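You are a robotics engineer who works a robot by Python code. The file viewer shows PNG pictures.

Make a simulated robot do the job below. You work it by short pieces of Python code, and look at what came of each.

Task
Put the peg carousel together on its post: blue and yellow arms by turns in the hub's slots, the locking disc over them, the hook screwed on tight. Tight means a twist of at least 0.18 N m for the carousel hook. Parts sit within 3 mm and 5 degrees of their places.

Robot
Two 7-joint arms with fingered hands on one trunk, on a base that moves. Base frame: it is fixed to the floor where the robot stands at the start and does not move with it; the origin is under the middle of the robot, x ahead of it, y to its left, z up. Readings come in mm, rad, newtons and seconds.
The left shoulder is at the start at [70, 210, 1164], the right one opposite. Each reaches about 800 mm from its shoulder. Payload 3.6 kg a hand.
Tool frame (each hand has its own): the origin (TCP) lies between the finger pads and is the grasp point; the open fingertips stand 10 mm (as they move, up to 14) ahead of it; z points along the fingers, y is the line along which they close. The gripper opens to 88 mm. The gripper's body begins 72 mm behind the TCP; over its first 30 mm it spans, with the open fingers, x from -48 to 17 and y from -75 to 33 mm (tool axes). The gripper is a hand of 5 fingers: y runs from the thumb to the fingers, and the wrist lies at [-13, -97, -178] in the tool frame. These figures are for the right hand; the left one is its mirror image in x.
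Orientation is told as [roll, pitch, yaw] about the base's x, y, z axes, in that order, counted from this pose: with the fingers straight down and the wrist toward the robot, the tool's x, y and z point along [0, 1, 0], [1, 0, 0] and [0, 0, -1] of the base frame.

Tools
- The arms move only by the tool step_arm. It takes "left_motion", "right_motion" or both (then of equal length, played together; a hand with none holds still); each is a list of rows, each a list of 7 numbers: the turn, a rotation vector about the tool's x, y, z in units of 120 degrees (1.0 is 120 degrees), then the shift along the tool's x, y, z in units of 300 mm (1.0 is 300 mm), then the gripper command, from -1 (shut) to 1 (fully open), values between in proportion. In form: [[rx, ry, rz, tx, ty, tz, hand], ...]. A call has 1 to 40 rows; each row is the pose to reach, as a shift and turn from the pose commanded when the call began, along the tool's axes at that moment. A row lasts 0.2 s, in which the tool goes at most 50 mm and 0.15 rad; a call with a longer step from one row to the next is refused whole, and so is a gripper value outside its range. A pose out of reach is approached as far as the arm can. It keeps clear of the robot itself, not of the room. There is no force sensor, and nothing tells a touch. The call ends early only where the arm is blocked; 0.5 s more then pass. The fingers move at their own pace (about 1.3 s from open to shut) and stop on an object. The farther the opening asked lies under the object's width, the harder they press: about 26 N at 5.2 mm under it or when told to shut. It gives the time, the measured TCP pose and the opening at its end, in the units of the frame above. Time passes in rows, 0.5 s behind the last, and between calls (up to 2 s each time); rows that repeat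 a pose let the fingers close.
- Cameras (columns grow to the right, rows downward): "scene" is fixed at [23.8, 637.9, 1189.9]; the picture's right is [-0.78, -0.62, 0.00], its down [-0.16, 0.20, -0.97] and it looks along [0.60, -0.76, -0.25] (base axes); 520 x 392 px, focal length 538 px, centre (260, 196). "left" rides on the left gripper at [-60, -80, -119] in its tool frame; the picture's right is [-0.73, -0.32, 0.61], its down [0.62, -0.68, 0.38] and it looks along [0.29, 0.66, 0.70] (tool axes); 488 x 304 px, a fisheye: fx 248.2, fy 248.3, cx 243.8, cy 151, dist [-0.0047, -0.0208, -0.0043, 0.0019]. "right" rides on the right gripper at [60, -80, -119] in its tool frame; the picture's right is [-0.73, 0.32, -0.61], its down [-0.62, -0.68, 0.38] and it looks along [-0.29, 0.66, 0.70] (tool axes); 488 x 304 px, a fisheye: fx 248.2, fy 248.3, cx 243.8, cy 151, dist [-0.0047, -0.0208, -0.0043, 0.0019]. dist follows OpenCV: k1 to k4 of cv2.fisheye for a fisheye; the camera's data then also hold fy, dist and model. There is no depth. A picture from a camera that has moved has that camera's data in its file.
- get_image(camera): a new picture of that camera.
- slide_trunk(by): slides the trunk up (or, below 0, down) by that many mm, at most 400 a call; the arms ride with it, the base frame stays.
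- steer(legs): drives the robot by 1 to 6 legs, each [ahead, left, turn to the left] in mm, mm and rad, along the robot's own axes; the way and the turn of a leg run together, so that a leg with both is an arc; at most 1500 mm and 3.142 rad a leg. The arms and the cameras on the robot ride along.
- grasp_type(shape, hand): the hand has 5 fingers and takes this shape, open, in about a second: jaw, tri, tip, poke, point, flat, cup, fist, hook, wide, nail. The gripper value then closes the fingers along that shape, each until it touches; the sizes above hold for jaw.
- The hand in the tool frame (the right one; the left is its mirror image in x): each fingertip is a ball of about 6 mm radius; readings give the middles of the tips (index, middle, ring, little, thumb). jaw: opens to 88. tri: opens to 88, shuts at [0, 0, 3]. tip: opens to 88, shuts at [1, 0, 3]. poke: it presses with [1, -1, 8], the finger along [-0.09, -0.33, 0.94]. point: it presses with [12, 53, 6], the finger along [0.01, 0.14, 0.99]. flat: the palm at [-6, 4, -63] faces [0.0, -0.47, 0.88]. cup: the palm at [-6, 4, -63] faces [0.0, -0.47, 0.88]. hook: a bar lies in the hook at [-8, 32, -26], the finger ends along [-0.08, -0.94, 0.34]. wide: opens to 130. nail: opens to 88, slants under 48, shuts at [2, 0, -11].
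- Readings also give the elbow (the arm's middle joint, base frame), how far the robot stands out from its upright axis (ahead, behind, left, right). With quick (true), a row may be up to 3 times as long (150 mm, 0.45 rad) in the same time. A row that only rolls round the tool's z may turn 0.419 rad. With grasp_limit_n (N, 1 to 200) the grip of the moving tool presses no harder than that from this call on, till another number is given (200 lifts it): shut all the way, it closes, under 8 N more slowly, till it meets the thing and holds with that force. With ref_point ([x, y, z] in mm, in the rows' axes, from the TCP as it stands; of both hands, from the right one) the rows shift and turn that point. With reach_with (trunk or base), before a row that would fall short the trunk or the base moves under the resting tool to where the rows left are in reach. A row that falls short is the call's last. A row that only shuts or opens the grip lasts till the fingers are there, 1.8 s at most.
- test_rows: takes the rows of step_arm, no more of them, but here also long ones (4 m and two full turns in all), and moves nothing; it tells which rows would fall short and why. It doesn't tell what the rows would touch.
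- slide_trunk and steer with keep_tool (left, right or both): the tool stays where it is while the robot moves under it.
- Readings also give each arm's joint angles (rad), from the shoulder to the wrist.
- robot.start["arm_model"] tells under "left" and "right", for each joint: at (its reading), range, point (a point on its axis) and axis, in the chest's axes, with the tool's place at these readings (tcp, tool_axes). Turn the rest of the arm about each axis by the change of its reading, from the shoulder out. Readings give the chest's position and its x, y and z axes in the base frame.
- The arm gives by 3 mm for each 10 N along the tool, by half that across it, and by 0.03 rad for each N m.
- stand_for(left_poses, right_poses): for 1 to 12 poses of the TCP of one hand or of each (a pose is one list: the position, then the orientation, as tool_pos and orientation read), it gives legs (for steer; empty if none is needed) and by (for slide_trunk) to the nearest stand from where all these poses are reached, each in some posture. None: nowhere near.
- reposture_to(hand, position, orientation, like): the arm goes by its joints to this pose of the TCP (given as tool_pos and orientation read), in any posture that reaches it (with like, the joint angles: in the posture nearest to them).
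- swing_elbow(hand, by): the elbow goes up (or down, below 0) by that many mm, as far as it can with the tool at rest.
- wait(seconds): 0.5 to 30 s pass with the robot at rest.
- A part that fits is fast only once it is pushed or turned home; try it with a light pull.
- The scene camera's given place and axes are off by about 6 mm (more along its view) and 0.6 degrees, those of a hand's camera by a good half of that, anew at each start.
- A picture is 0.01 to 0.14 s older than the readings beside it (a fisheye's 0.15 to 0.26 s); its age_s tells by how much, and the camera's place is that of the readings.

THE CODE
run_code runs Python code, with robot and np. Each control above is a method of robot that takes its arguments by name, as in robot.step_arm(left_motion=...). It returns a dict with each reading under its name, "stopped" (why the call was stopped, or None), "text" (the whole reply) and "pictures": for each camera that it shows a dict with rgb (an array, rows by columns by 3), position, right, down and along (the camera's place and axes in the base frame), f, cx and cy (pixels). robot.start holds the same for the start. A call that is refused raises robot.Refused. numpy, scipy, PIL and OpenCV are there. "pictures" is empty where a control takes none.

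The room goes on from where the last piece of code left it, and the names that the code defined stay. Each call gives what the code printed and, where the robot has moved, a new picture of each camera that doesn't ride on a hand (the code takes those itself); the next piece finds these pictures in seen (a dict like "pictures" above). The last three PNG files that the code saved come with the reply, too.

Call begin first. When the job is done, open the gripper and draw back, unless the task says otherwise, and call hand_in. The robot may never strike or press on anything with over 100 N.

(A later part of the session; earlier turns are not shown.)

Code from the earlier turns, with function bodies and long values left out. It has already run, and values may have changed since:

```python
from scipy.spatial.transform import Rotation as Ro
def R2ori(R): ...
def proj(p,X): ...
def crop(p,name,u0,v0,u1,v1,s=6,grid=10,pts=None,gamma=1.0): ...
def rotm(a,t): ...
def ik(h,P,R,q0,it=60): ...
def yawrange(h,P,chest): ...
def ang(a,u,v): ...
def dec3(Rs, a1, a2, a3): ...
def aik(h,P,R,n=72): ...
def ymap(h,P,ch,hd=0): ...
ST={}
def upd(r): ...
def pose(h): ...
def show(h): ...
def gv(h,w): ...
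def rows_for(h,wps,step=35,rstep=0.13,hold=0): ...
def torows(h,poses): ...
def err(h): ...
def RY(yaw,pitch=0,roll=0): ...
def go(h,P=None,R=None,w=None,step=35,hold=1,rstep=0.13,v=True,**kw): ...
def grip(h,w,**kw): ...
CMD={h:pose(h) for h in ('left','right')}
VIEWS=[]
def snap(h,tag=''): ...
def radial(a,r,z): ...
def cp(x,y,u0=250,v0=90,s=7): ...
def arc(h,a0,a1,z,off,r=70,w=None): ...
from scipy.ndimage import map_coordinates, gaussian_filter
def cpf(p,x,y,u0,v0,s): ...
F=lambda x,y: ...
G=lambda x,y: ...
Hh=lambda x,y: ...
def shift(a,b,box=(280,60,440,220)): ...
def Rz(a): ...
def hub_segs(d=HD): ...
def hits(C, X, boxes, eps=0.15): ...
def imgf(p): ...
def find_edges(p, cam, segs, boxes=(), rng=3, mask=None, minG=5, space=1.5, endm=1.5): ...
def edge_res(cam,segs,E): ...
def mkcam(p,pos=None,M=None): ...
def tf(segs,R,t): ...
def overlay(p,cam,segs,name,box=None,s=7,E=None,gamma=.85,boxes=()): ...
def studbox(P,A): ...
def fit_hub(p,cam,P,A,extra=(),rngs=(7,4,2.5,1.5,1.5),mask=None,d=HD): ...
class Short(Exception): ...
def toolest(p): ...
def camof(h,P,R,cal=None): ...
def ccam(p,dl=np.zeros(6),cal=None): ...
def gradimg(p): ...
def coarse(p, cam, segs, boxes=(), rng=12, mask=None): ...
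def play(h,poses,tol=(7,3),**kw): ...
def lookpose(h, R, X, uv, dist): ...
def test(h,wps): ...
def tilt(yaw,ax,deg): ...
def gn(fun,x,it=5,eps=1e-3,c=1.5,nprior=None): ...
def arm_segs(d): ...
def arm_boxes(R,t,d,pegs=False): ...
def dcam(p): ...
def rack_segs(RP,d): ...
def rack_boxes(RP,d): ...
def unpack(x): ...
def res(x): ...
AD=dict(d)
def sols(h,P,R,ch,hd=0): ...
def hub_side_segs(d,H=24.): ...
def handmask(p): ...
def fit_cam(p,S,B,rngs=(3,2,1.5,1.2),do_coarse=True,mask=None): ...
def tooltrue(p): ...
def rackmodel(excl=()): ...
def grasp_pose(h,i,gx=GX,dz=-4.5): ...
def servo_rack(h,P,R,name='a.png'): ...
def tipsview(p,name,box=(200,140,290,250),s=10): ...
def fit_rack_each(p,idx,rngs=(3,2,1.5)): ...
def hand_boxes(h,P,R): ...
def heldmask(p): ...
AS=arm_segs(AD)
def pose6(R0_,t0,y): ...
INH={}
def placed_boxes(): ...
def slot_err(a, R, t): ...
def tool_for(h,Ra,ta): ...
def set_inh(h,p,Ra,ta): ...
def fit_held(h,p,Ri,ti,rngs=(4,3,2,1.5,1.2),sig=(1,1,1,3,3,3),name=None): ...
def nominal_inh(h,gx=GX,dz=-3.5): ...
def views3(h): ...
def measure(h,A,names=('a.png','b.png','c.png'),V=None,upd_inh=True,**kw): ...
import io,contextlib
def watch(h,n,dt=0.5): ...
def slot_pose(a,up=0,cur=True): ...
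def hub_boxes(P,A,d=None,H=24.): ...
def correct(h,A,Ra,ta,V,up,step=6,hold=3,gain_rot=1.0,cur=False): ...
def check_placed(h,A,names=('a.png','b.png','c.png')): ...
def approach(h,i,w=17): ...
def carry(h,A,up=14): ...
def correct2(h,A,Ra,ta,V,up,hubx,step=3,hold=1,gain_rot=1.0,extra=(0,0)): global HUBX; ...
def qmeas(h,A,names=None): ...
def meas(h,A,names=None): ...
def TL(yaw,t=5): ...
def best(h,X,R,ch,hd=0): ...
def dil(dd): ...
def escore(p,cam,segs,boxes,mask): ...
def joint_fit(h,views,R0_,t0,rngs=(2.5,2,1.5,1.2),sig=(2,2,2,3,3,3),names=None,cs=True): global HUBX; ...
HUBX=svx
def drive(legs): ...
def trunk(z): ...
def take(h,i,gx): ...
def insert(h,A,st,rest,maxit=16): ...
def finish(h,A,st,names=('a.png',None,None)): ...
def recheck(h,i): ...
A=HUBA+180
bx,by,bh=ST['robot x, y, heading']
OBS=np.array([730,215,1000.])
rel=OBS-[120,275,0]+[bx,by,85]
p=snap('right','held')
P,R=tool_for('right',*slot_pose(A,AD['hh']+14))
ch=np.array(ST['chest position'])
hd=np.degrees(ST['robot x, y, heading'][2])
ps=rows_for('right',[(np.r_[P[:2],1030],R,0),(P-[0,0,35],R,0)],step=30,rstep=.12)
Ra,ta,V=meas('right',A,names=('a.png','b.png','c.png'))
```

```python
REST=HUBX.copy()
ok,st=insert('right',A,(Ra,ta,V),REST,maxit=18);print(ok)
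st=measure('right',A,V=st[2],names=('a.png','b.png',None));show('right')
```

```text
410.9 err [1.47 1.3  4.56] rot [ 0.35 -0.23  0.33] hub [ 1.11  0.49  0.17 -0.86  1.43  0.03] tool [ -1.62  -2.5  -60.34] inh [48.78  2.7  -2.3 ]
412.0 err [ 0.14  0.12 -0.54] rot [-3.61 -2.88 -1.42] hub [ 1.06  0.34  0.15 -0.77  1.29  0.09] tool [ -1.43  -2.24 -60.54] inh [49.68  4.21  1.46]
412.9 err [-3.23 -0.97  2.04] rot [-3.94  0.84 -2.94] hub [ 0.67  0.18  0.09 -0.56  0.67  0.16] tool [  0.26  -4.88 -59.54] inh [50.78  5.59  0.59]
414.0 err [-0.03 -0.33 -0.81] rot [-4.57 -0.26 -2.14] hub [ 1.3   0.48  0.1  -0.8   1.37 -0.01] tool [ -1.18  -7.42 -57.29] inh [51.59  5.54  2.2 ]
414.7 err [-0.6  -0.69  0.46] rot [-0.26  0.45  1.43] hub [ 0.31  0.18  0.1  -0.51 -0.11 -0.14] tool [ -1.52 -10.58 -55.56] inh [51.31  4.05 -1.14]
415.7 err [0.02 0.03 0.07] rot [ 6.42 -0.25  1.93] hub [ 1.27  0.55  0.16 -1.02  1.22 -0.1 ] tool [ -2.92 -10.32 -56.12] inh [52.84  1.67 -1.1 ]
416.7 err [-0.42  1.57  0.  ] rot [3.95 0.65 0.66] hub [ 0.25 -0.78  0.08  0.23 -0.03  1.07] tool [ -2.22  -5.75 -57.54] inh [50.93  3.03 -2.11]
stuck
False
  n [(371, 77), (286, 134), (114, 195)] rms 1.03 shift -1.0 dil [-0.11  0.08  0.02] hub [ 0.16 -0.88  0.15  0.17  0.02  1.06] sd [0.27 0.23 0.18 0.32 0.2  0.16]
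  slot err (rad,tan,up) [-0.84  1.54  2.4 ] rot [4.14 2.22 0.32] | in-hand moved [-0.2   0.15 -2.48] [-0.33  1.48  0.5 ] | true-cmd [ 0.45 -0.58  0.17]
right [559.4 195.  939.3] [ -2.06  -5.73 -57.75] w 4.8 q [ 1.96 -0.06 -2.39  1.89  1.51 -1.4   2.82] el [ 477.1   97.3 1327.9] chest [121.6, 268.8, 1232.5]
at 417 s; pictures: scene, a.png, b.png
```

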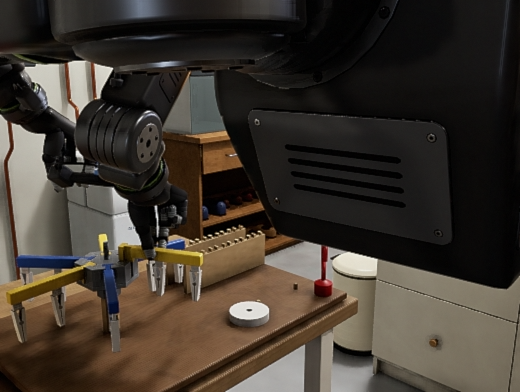

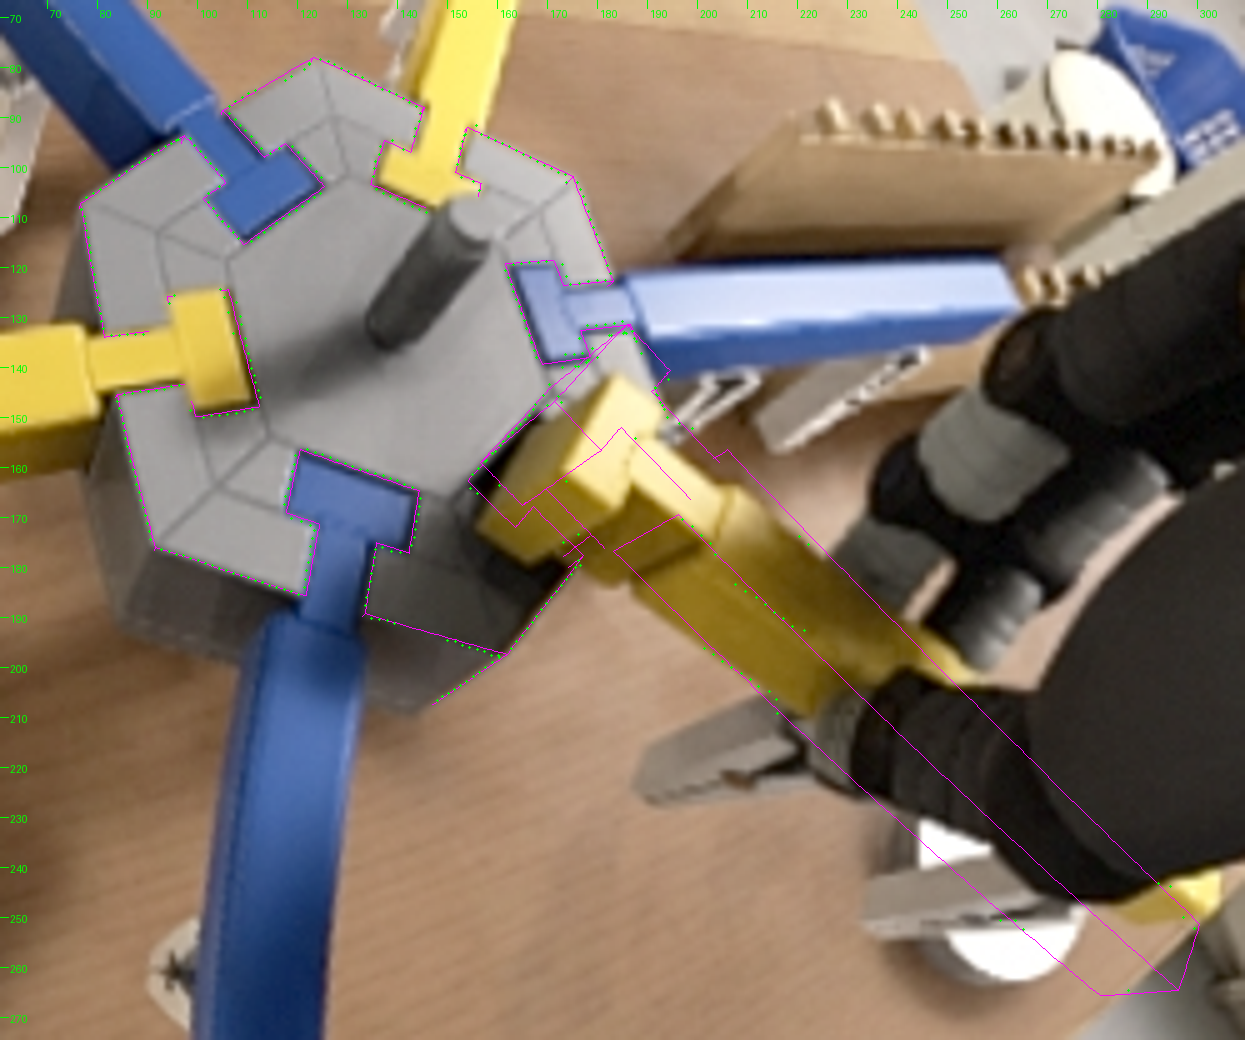

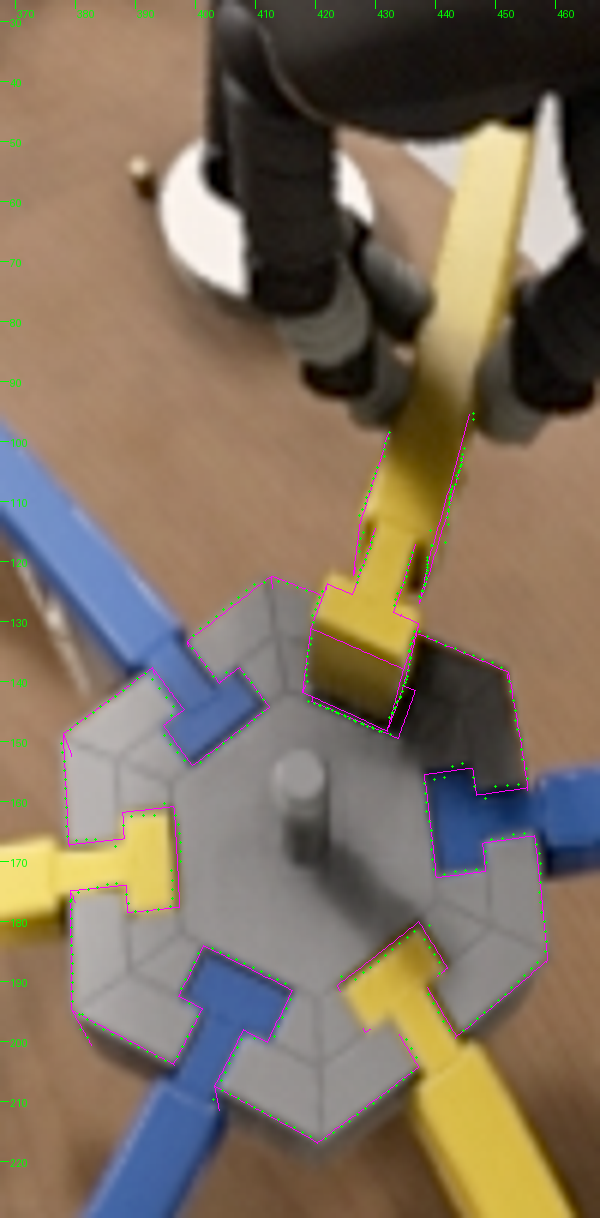

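```python
def search_held(h,p,Ri,ti,dyaw=np.arange(-12,12.1,1),dys=(-2,-1,0,1,2),dxs=(-3,-1.5,0,1.5,3)):
    cam=mkcam(p,*camof(h,np.zeros(3),np.eye(3)));m=heldmask(p);best_=(-1,)
    gx,gy=gradimg(p);T=np.linspace(.15,.85,6);X0=(AS[:,None,0]+(AS[:,None,1]-AS[:,None,0])*T[None,:,None]).reshape(-1,3);D0=np.repeat(AS[:,1]-AS[:,0],6,0)
    ok=~hits(cam['position'],X0@Ri.T+ti,arm_boxes(Ri,ti,AD))&(X0[:,0]<45)|(X0[:,0]>110)&~hits(cam['position'],X0@Ri.T+ti,arm_boxes(Ri,ti,AD));X0,D0=X0[ok],D0[ok]
    a=p['rgb'].astype(float);col=gaussian_filter((np.abs(a[...,2]-a[...,0])+np.abs(a[...,2]-a[...,1]))/(a.sum(2)+60)*255,1.0)
    for dy_ in dyaw:
        Q=Rz(dy_)
        for dy in dys:
            for dx in dxs:
                R=Q@Ri;t=Q@ti+[dx,dy,0];X=X0@R.T+t;uv=proj(cam,X);tg=proj(cam,X+D0@R.T*1e-3)-uv;w=np.linalg.norm(tg,axis=1);tg/=w[:,None];w=np.minimum(w*1000,20)
                u,v=uv.round().astype(int).T;v=np.clip(v,0,303);k=~m[v,u]
                sc=(k*w*np.minimum(25,np.linalg.norm(-gx[v,u]*tg[:,1:2]+gy[v,u]*tg[:,0:1],axis=1))*np.clip(col[v,u]/60,0.2,1)).sum()
                if sc>best_[0]: best_=(sc,R,t,dy_,dx,dy)
    print('  search',best_[3:]);return best_[1],best_[2]
def meas(h,A,names=None):
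    V=views3(h)
    I=search_held(h,V[0],*INH[h],dyaw=np.arange(-8,8.1,1),dys=(-1.5,0,1.5),dxs=(-1.5,0,1.5))
    with contextlib.redirect_stdout(io.StringIO()): INH[h]=fit_held(h,V[0],*I,rngs=(3,2.5,2),sig=(1,2,.08,.5,.2,4))
    return measure(h,A,names=names,V=V)
go('right',CMD['right'][0]+[0,0,7],step=4,hold=2)
p=snap('right','held');Ri,ti=nominal_inh('right',48.5,-3);Ri=rotm([1,0,0],np.radians(4))@Ri
INH['right']=fit_held('right',p,*search_held('right',p,Ri,ti),rngs=(3,2,1.5),sig=(1,2,.3,2,.5,3))
Ra,ta,V=meas('right',A,names=('a.png','b.png','c.png'))
```

```text
right at [560.5 194.6 945.4] [ -2.23  -5.84 -57.75] err [ 1.41 -0.04 -1.41] [-0.09 -0.03 -0.21] w 4.8
  search (np.float64(12.0), 1.5, 2)
  held: change [-0.04  1.04 -0.07  3.83  0.28  0.57] sd [0.05 0.2  0.26 0.35 0.18 0.14] n 213 rms 1.35
  search (np.float64(3.0), 0, -1.5)
  n [(414, 128), (291, 159), (114, 165)] rms 0.97 shift 0.0 dil [ 0.01 -0.06  0.22] hub [ 0.31  0.37  0.03 -0.4   0.51  1.75] sd [0.28 0.23 0.17 0.28 0.13 0.15]
  slot err (rad,tan,up) [ 1.11 10.63  8.72] rot [  2.62   1.3  -10.93] | in-hand moved [ 0.06 -0.98 -1.32] [-3.55  0.53  0.22] | true-cmd [ 0.8   0.67 -1.21]
at 418 s; pictures: scene, a.png, b.png, c.png
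```

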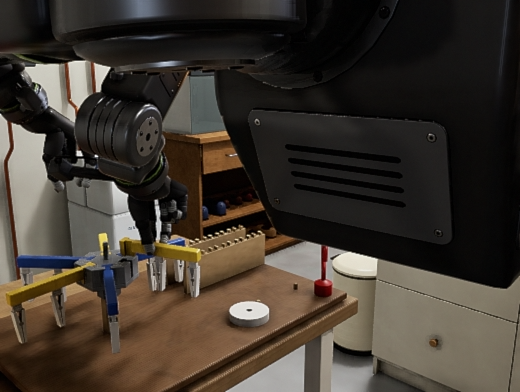

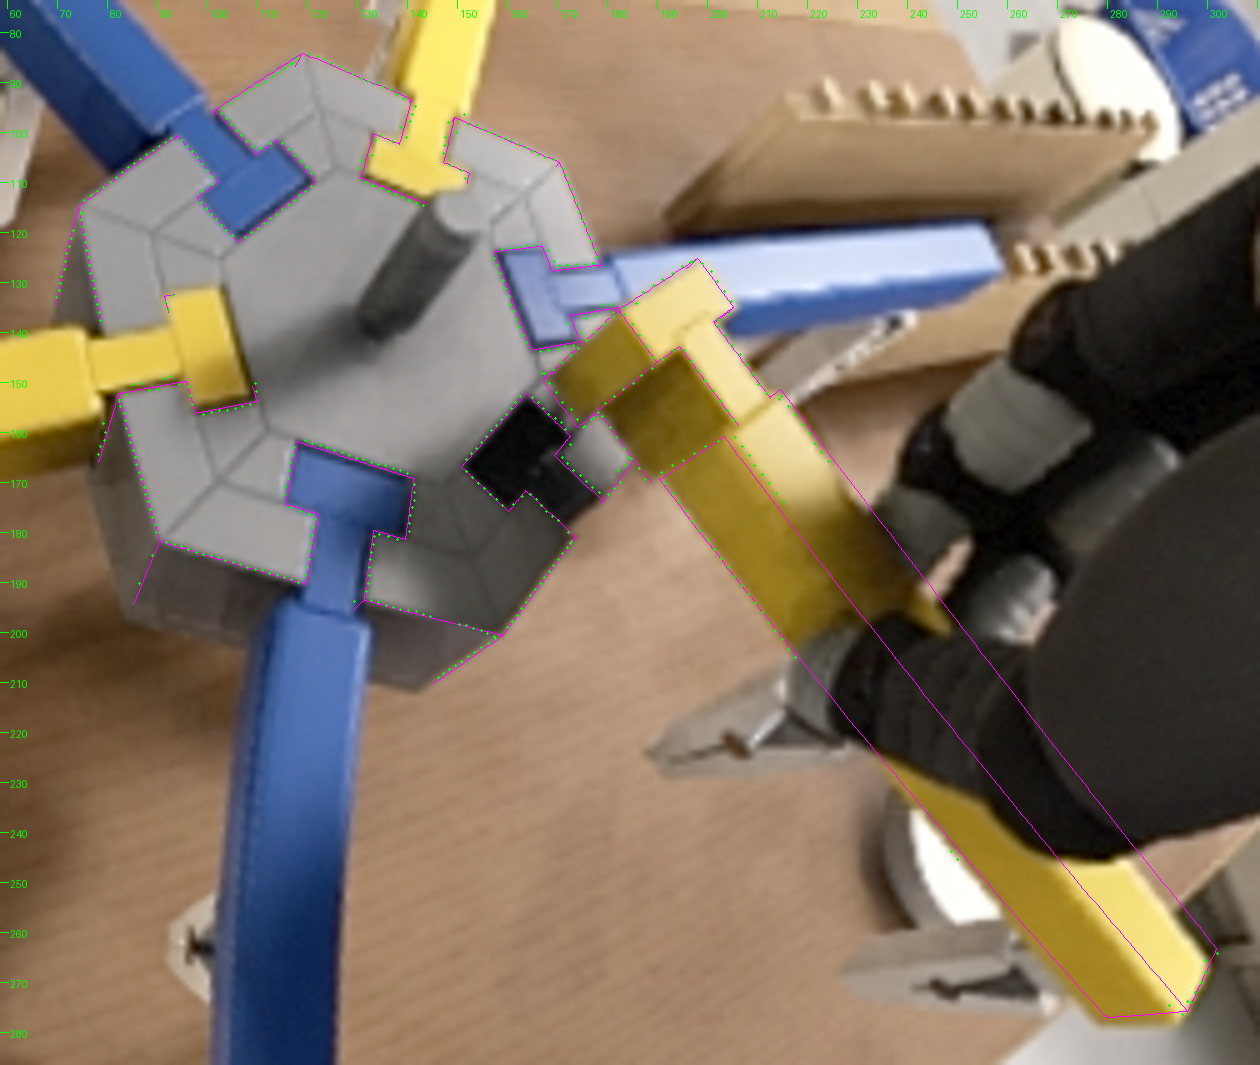

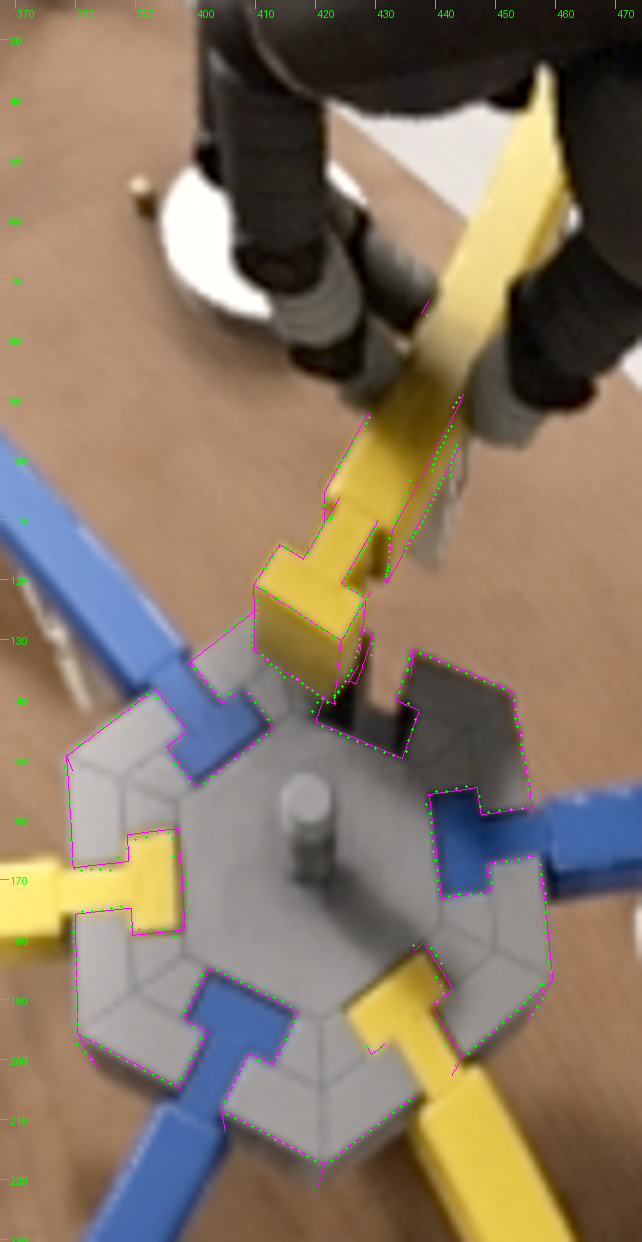

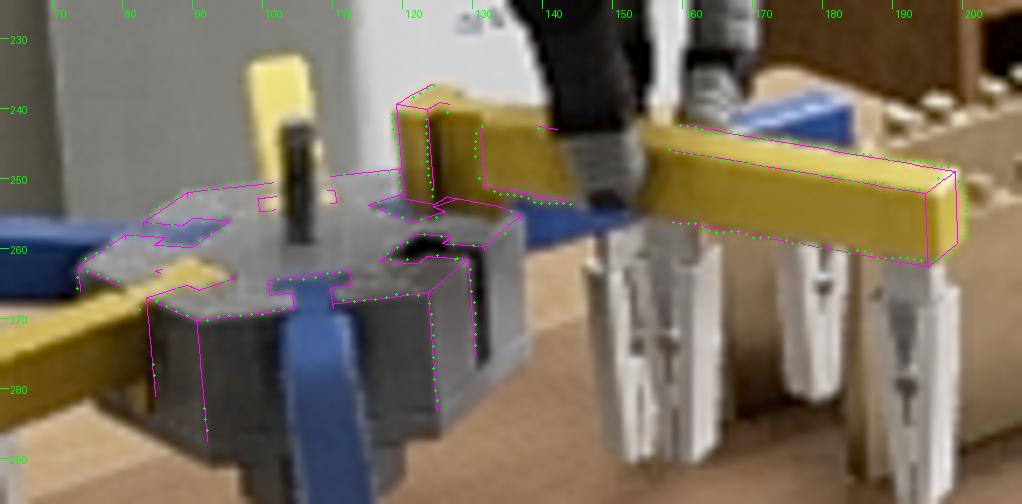

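```python
def watch(h,n,dt=0.5):
    for i in range(n):
        upd(robot.wait(seconds=dt));p=snap(h,'w')
        with contextlib.redirect_stdout(io.StringIO()): R,t=fit_held(h,p,*search_held(h,p,*INH[h],dyaw=np.arange(-20,20.1,1),dys=(-1.5,0,1.5),dxs=(-1.5,0,1.5)),rngs=(3,2.5,1.5),sig=(1,2,.08,.5,.2,4))
        print(ST['clock'],t,np.degrees(Ro.from_matrix(R@INH[h][0].T).as_rotvec()),ST[h+'_gripper_width'],np.array(ST[h+'_fingertips'])[[0,1,4]].ravel())
    crop(p,'a.png',130,100,330,290,s=5,gamma=.6)
watch('right',5)
```

```text
418.4 [48.84  9.55 -4.32] [-0.3   0.04 -3.53] 4.9 [  7.2   8.9   3.5  -9.    6.    2.1   3.6 -10.2   2. ]
418.9 [48.84  5.56 -4.33] [-0.22  0.3  -8.84] 5.0 [  7.2   8.9   3.5  -9.4   7.8   3.3   1.  -10.    1.8]
419.4 [48.5   2.7  -4.33] [  0.42   1.12 -12.91] 4.6 [ 7.   7.4  3.5 -7.4  7.9  3.6 -1.4 -9.8  1.9]
419.9 [48.06 -1.56 -4.32] [  1.66   1.66 -18.64] 4.5 [ 7.6  7.9  3.3 -8.   9.   3.1 -1.7 -9.5  2.2]
420.5 [47.81 -2.73 -4.36] [  1.89   1.15 -19.68] 4.5 [ 7.6  7.9  3.3 -7.8  9.3  4.3 -1.7 -9.5  2.2]
at 420 s; pictures: scene, a.png
```

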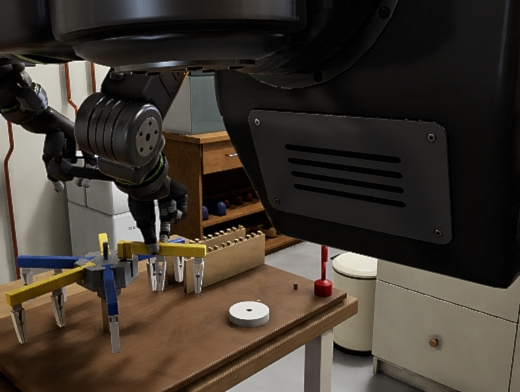

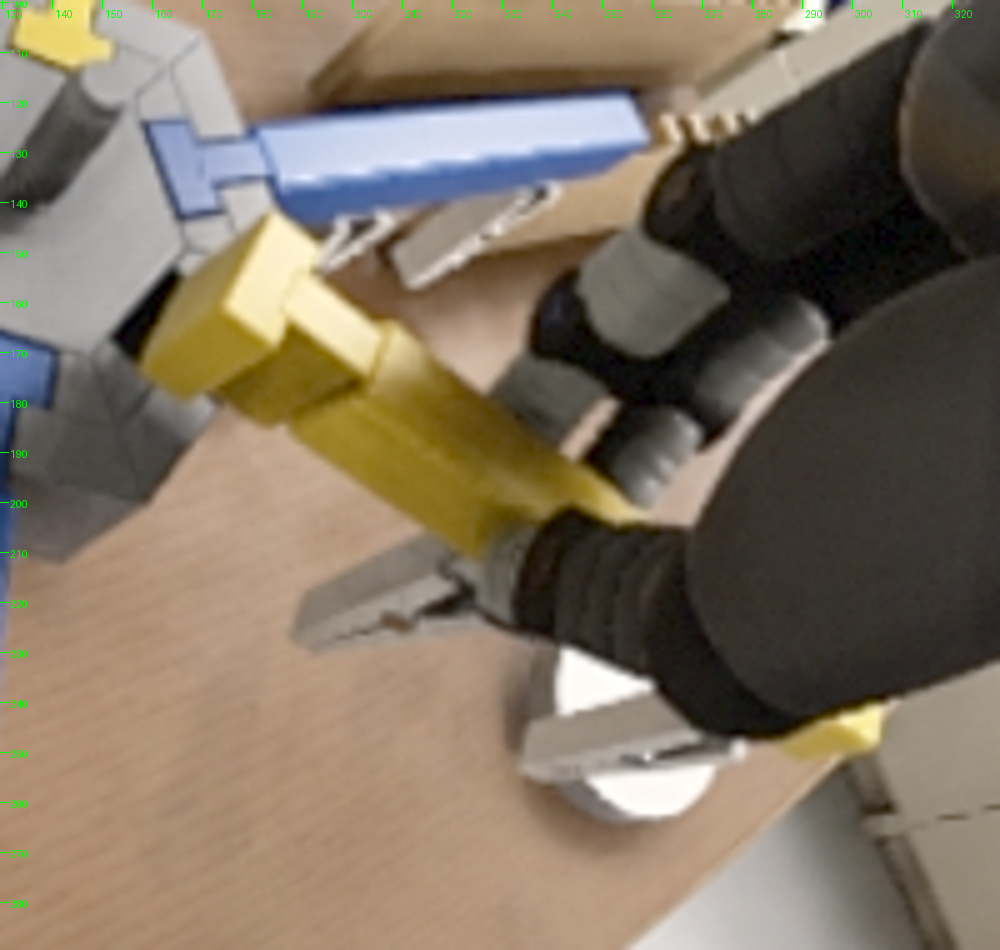

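```python
p=VIEWS[-1];INH['right']=fit_held('right',p,*search_held('right',p,*INH['right'],dyaw=np.arange(-24,-10,1)),rngs=(3,2.5,1.5),sig=(1,2,.08,.5,.2,4))
watch('right',8)
```

```text
search (np.int64(-20), -3, 1)
  held: change [0.46 0.58 0.01 2.09 1.37 0.01] sd [0.05 0.07 0.08 0.25 0.1  0.08] n 247 rms 1.43
421.0 [47.06 -3.01 -4.37] [ 0.72  0.86 -0.97] 4.5 [ 7.6  7.9  3.3 -7.8  9.3  4.3 -1.7 -9.5  2.2]
421.5 [47.28 -5.32 -4.36] [ 0.67  0.7  -3.35] 4.3 [ 7.8  7.5  3.7 -5.5  9.7  3.1 -1.7 -9.5  2.2]
422.0 [47.43 -5.39 -4.37] [ 0.66  0.41 -3.21] 4.3 [  7.8   7.5   3.7  -5.5   9.7   3.1  -0.6 -10.2   1.7]
422.5 [47.53 -4.42 -4.34] [ 0.65  1.09 -2.62] 4.3 [  7.8   7.5   3.7  -5.5   9.7   3.1  -0.6 -10.2   1.7]
423.0 [48.01 -3.97 -4.34] [ 0.77  1.01 -2.18] 4.3 [  7.8   7.5   3.7  -5.5   9.7   3.1  -0.6 -10.2   1.7]
423.5 [48.08 -3.95 -4.34] [ 0.69  0.97 -2.09] 4.6 [ 7.9  7.7  2.7 -5.5  9.7  3.1 -0.3 -9.7  2.3]
424.0 [49.46  8.1  -4.4 ] [-1.25 -0.94 13.97] 4.7 [ 5.9  9.1  3.1 -6.6  5.7  2.1  4.1 -9.9  1.8]
424.5 [48.85 10.58 -4.38] [-1.29 -0.99 17.07] 4.6 [ 5.9  9.1  3.1 -8.1  5.7  2.4  4.1 -9.9  1.8]
at 425 s; pictures: scene, a.png
```

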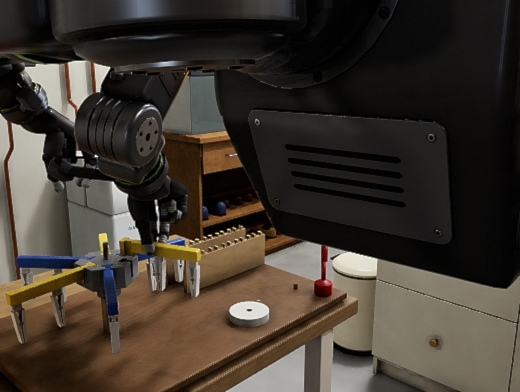

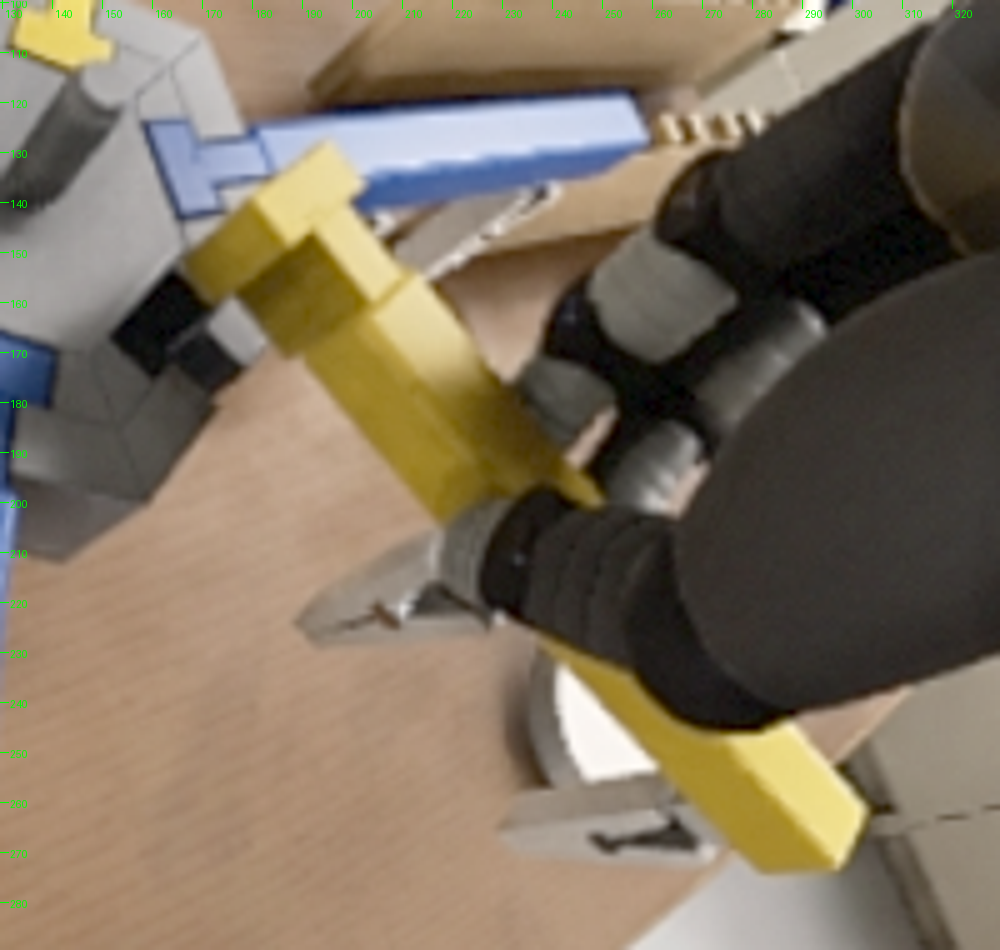

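```python
Ri,ti=INH['right'];INH['right']=(Rz(5)@Ri,Rz(5)@ti)
grip('right',0,grasp_limit_n=14)
watch('right',12)
```

```text
right at [560.6 194.6 945.3] [ -2.23  -5.84 -57.64] err [ 1.51 -0.04 -1.51] [-0.09 -0.03 -0.1 ] w 5.6
426.1 [47.63 -4.63 -4.34] [-0.19  1.08 -7.05] 5.6 [  7.4   7.2   3.   -5.2   8.4   3.1  -0.6 -11.3   2.7]
426.6 [47.52 -5.09 -4.34] [-0.43  1.07 -7.51] 6.3 [  8.2   8.3   2.6  -5.2   8.4   3.1  -0.9 -10.4   1.2]
427.1 [48.15 -2.29 -4.37] [ 0.22  0.78 -4.84] 7.4 [  7.4   7.1   3.5  -5.2   8.4   3.1  -0.9 -10.4   1.2]
427.6 [48.88  0.57 -4.35] [ 0.01  0.79 -1.37] 6.4 [  7.2   9.1   3.3  -5.2   8.4   3.1   0.7 -10.7   1.7]
428.1 [48.88  0.65 -4.35] [-0.02  0.79 -1.29] 6.4 [  7.2   9.1   3.3  -5.2   8.4   3.1   0.7 -10.7   1.7]
428.6 [48.88  0.65 -4.35] [-0.06  0.78 -1.27] 6.4 [  7.2   9.1   3.3  -5.2   8.4   3.1   0.7 -10.7   1.7]
429.1 [48.88  0.65 -4.35] [-0.02  0.79 -1.29] 6.4 [  7.2   9.1   3.3  -5.2   8.4   3.1   0.7 -10.7   1.7]
429.6 [48.9   0.66 -4.35] [-0.02  0.78 -1.28] 6.4 [  7.2   9.1   3.3  -5.2   8.4   3.1   0.7 -10.7   1.7]
430.1 [48.89  0.66 -4.35] [ 0.01  0.78 -1.27] 6.4 [  7.2   9.1   3.3  -5.2   8.4   3.1   0.7 -10.7   1.7]
430.6 [48.89  0.66 -4.35] [-0.02  0.78 -1.28] 6.4 [  7.2   9.1   3.3  -5.2   8.4   3.1   0.7 -10.7   1.7]
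431.1 [48.89  0.66 -4.35] [-0.05  0.78 -1.27] 6.4 [  7.2   9.1   3.3  -5.2   8.4   3.1   0.7 -10.7   1.7]
431.7 [48.9   0.67 -4.35] [ 0.02  0.78 -1.27] 6.4 [  7.2   9.1   3.3  -5.2   8.4   3.1   0.7 -10.7   1.7]
at 432 s; pictures: scene, a.png
```

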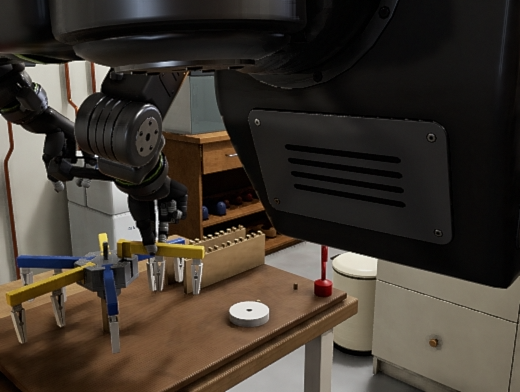

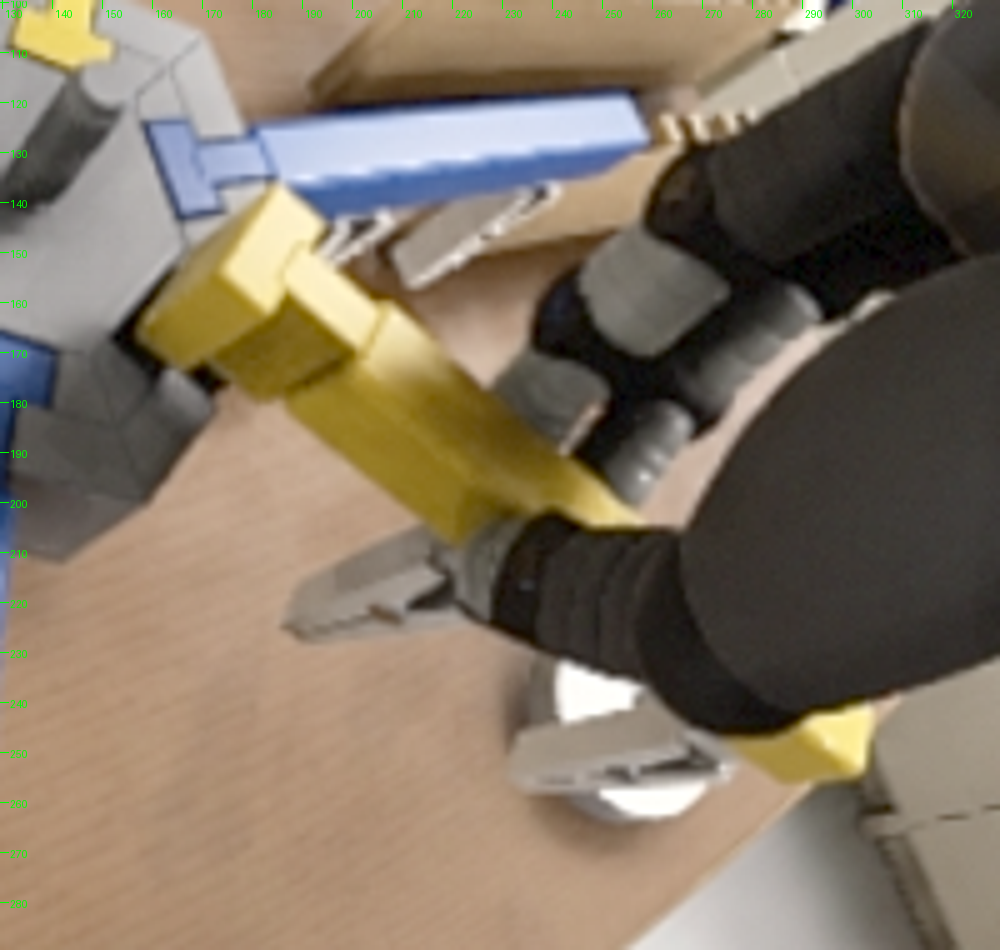

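```python
Ra,ta,V=meas('right',A,names=None);Ra,ta,V=measure('right',A,V=V,names=None)
REST=HUBX.copy()
correct2('right',A,Ra,ta,V,5,REST,step=4,hold=2);Ra,ta,V=qmeas('right',A,names=('a.png','b.png','c.png'));show('right')
```

```text
search (np.float64(-1.0), 1.5, 0)
  n [(385, 145), (291, 177), (108, 206)] rms 0.86 shift -2.0 dil [-0.04  0.04  0.06] hub [ 0.29  0.14 -0.01 -0.31  0.21  1.63] sd [0.27 0.22 0.15 0.21 0.15 0.1 ]
  slot err (rad,tan,up) [ 0.65 -3.17  9.94] rot [1.03 3.18 6.35] | in-hand moved [ 0.1  -1.6  -2.34] [-1.05  1.21 -0.62] | true-cmd [ 0.9   0.63 -1.07]
  n [(385, 145), (291, 176), (108, 207)] rms 0.86 shift 0.0 dil [-0.04  0.04  0.06] hub [ 0.29  0.14 -0.01 -0.31  0.21  1.63] sd [0.27 0.22 0.15 0.21 0.16 0.11]
  slot err (rad,tan,up) [ 0.64 -3.18  9.96] rot [1.04 3.19 6.36] | in-hand moved [ 0.   -0.02 -0.03] [-0.01  0.01 -0.01] | true-cmd [ 0.9   0.62 -1.08]
432.6 err [ 1.04 -1.33  4.61] rot [ 0.47 -1.02  1.07] hub [ 0.13  0.    0.04 -0.28  0.13  1.44] tool [ -5.36  -4.63 -63.64] inh [48.79 -1.42 -5.84]
right [560.  196.1 944.3] [ -5.33  -4.7  -63.54] w 5.6 q [ 1.96 -0.07 -2.38  1.8   1.65 -1.42  2.76] el [ 476.4  103.7 1330.7] chest [121.6, 269.1, 1232.7]
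at 433 s; pictures: scene, a.png, b.png, c.png
```

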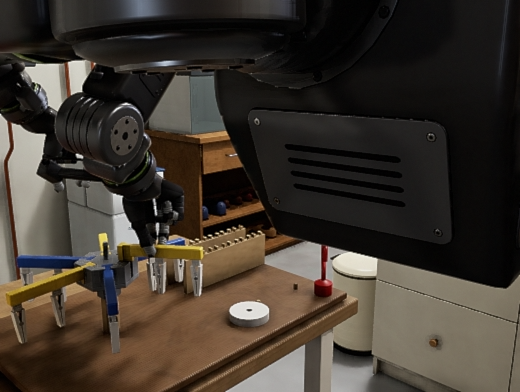

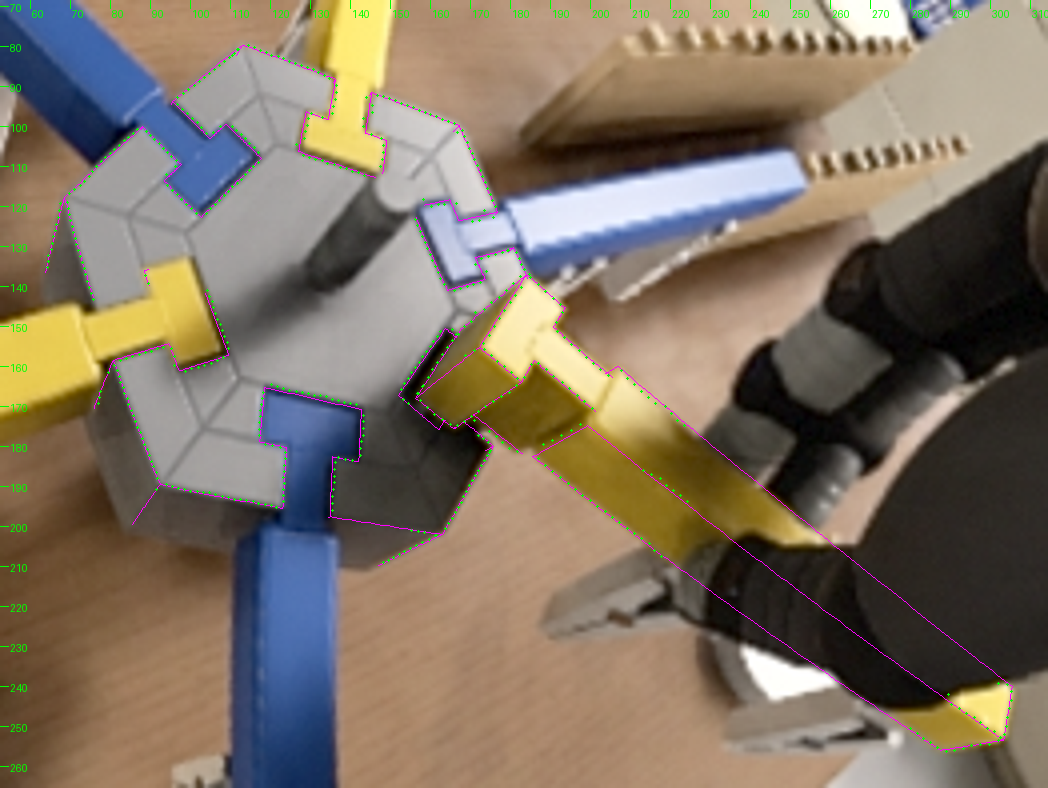

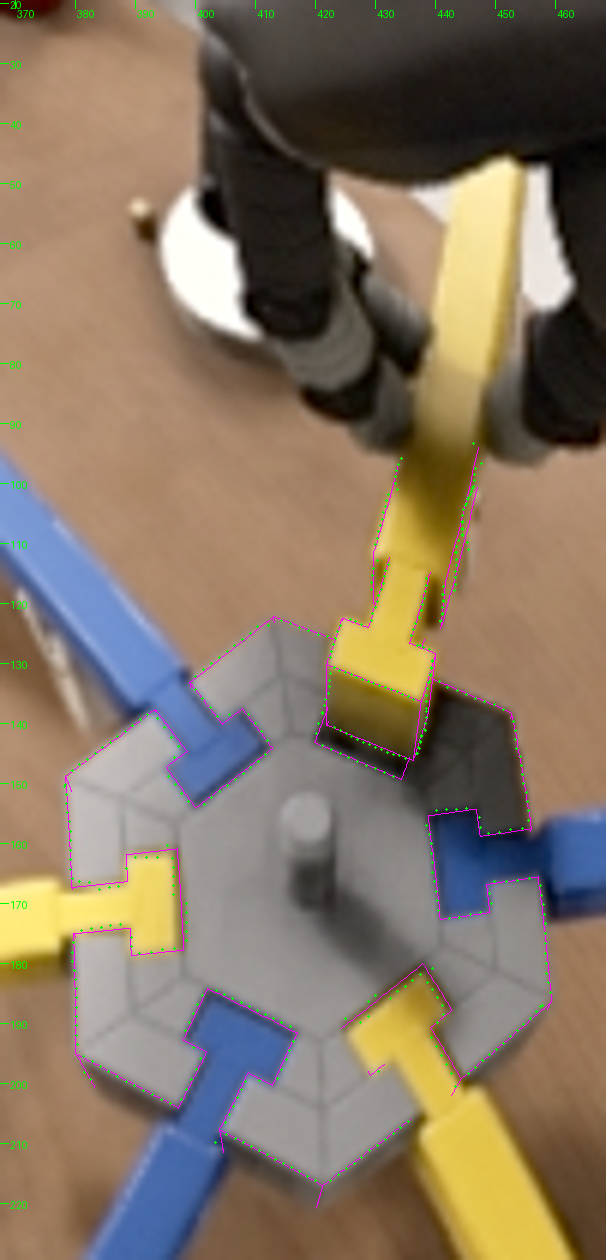

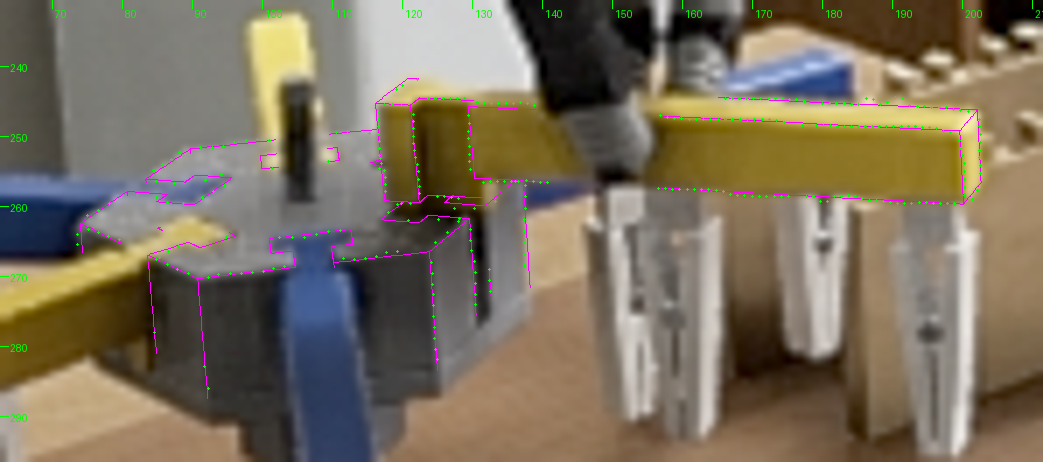

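```python
ok,st=insert('right',A,(Ra,ta,V),REST,maxit=5);print(ok)
st=measure('right',A,V=st[2],names=('a.png','b.png',None))
```

```text
433.1 err [ 0.13 -0.69  4.64] rot [ 0.03 -0.61  0.28] hub [ 0.25  0.25 -0.03 -0.15  0.13  1.37] tool [ -4.61  -4.23 -64.41] inh [48.86 -1.35 -5.8 ]
434.2 err [-0.73  0.78  1.09] rot [0.47 0.54 0.3 ] hub [ 0.2   0.23 -0.07 -0.21  0.31  1.63] tool [ -4.42  -4.26 -64.43] inh [48.76 -1.55 -5.86]
434.8 err [0.42 0.26 0.05] rot [-0.41 -0.34 -0.34] hub [-0.01  0.   -0.06 -0.03 -0.09  1.61] tool [ -4.77  -4.03 -64.62] inh [48.67 -1.41 -5.99]
435.4 err [-0.3   0.41 -2.3 ] rot [ 0.52 -0.38  0.3 ] hub [ 0.01  0.36 -0.06 -0.14  0.09  1.42] tool [ -4.8   -4.4  -64.36] inh [48.78 -1.57 -5.92]
436.5 err [ 0.19  0.63 -6.36] rot [ 0.81 -0.3  -0.75] hub [-0.02  0.29  0.01 -0.01  0.18  2.  ] tool [ -4.69  -4.14 -64.42] inh [48.93 -0.76 -5.76]
False
  n [(459, 121), (292, 126), (92, 180)] rms 0.93 shift -0.5 dil [-0.1  -0.04  0.12] hub [-0.02  0.29  0.01 -0.01  0.18  2.01] sd [0.27 0.23 0.17 0.3  0.18 0.11]
  slot err (rad,tan,up) [ 0.19  0.63 -6.36] rot [ 0.83 -0.3  -0.75] | in-hand moved [-0. -0. -0.] [-0.02  0.    0.  ] | true-cmd [-0.76  1.19 -0.1 ]
at 436 s; pictures: scene, a.png, b.png
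```

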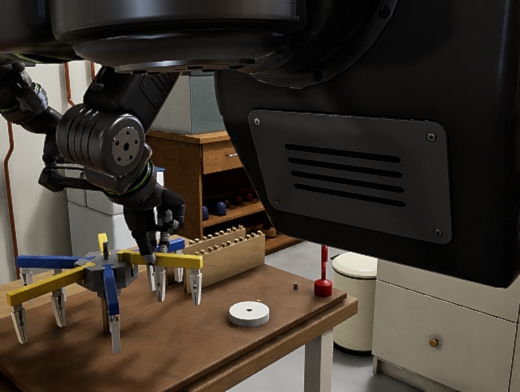

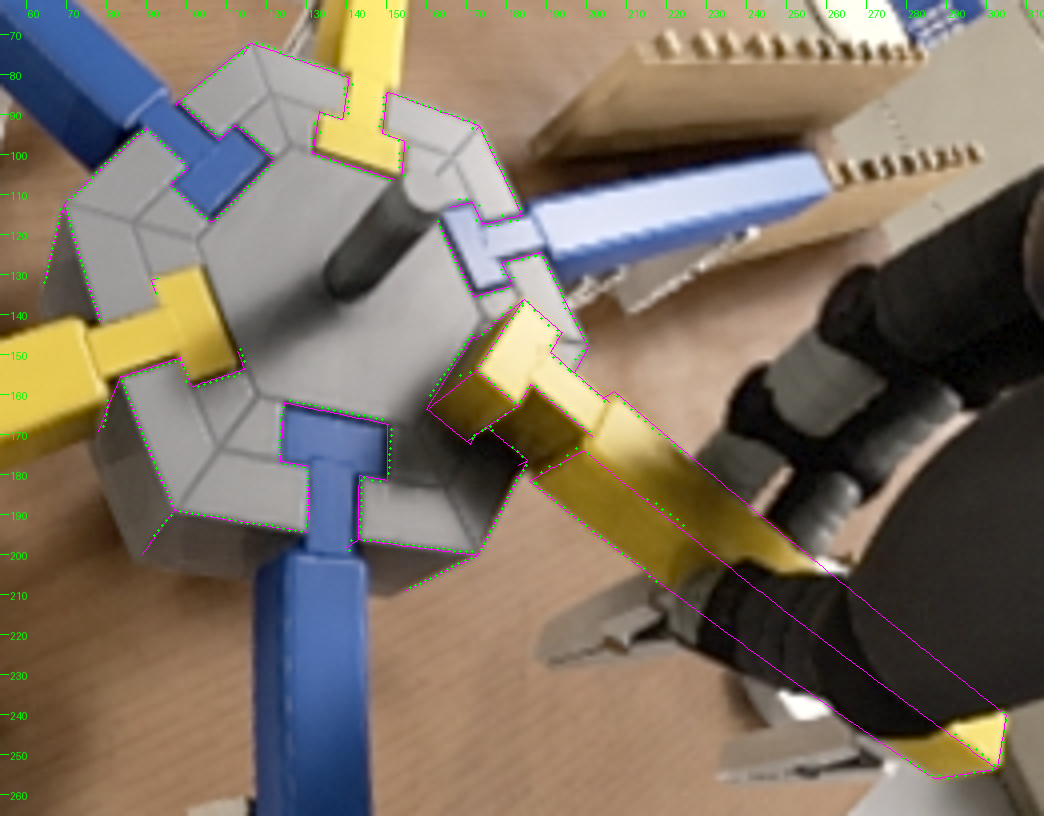

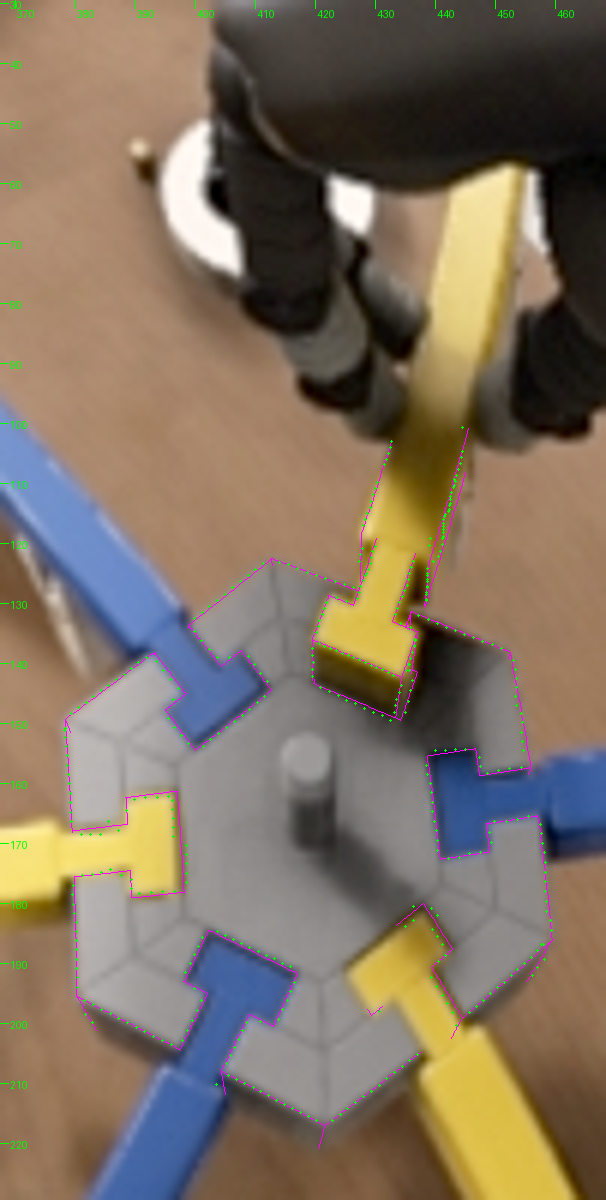

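```python
ok,st=insert('right',A,st,REST,maxit=8);print(ok)
if ok: finish('right',A,st,names=('a.png','b.png','c.png'))
```

```text
437.2 err [ 0.09  0.48 -9.71] rot [-0.32  0.46 -1.21] hub [ 0.24  0.46 -0.04  0.06  0.24  2.27] tool [ -4.62  -3.78 -64.21] inh [48.9  -0.5  -5.82]
438.4 err [ -0.01   0.14 -15.28] rot [-0.44 -0.69 -0.41] hub [ 0.94  0.42  0.01 -0.5   0.62  1.62] tool [ -4.97  -4.19 -63.84] inh [48.88 -0.3  -4.98]
439.3 err [  0.1    0.24 -17.98] rot [-0.47  0.78 -0.32] hub [ 0.58  0.46 -0.03 -0.28  0.34  1.83] tool [ -4.28  -4.44 -63.64] inh [48.46 -0.46 -5.83]
440.0 err [ -0.31   0.27 -19.63] rot [-0.61  1.86  0.06] hub [ 0.05  0.39 -0.04 -0.28 -0.    2.14] tool [ -4.69  -4.78 -63.53] inh [48.36 -0.86 -7.02]
True
  n [(409, 159), (307, 177), (124, 236)] rms 0.89 shift 1.0 dil [-0.04 -0.3   0.06] hub [ 0.05  0.31 -0.   -0.04 -0.25  1.78] sd [0.27 0.24 0.17 0.27 0.16 0.11]
placed 205.52 [ -0.21   0.79 -19.61] [1.2  2.11 0.12]
at 444 s; pictures: scene, a.png, b.png, c.png
```

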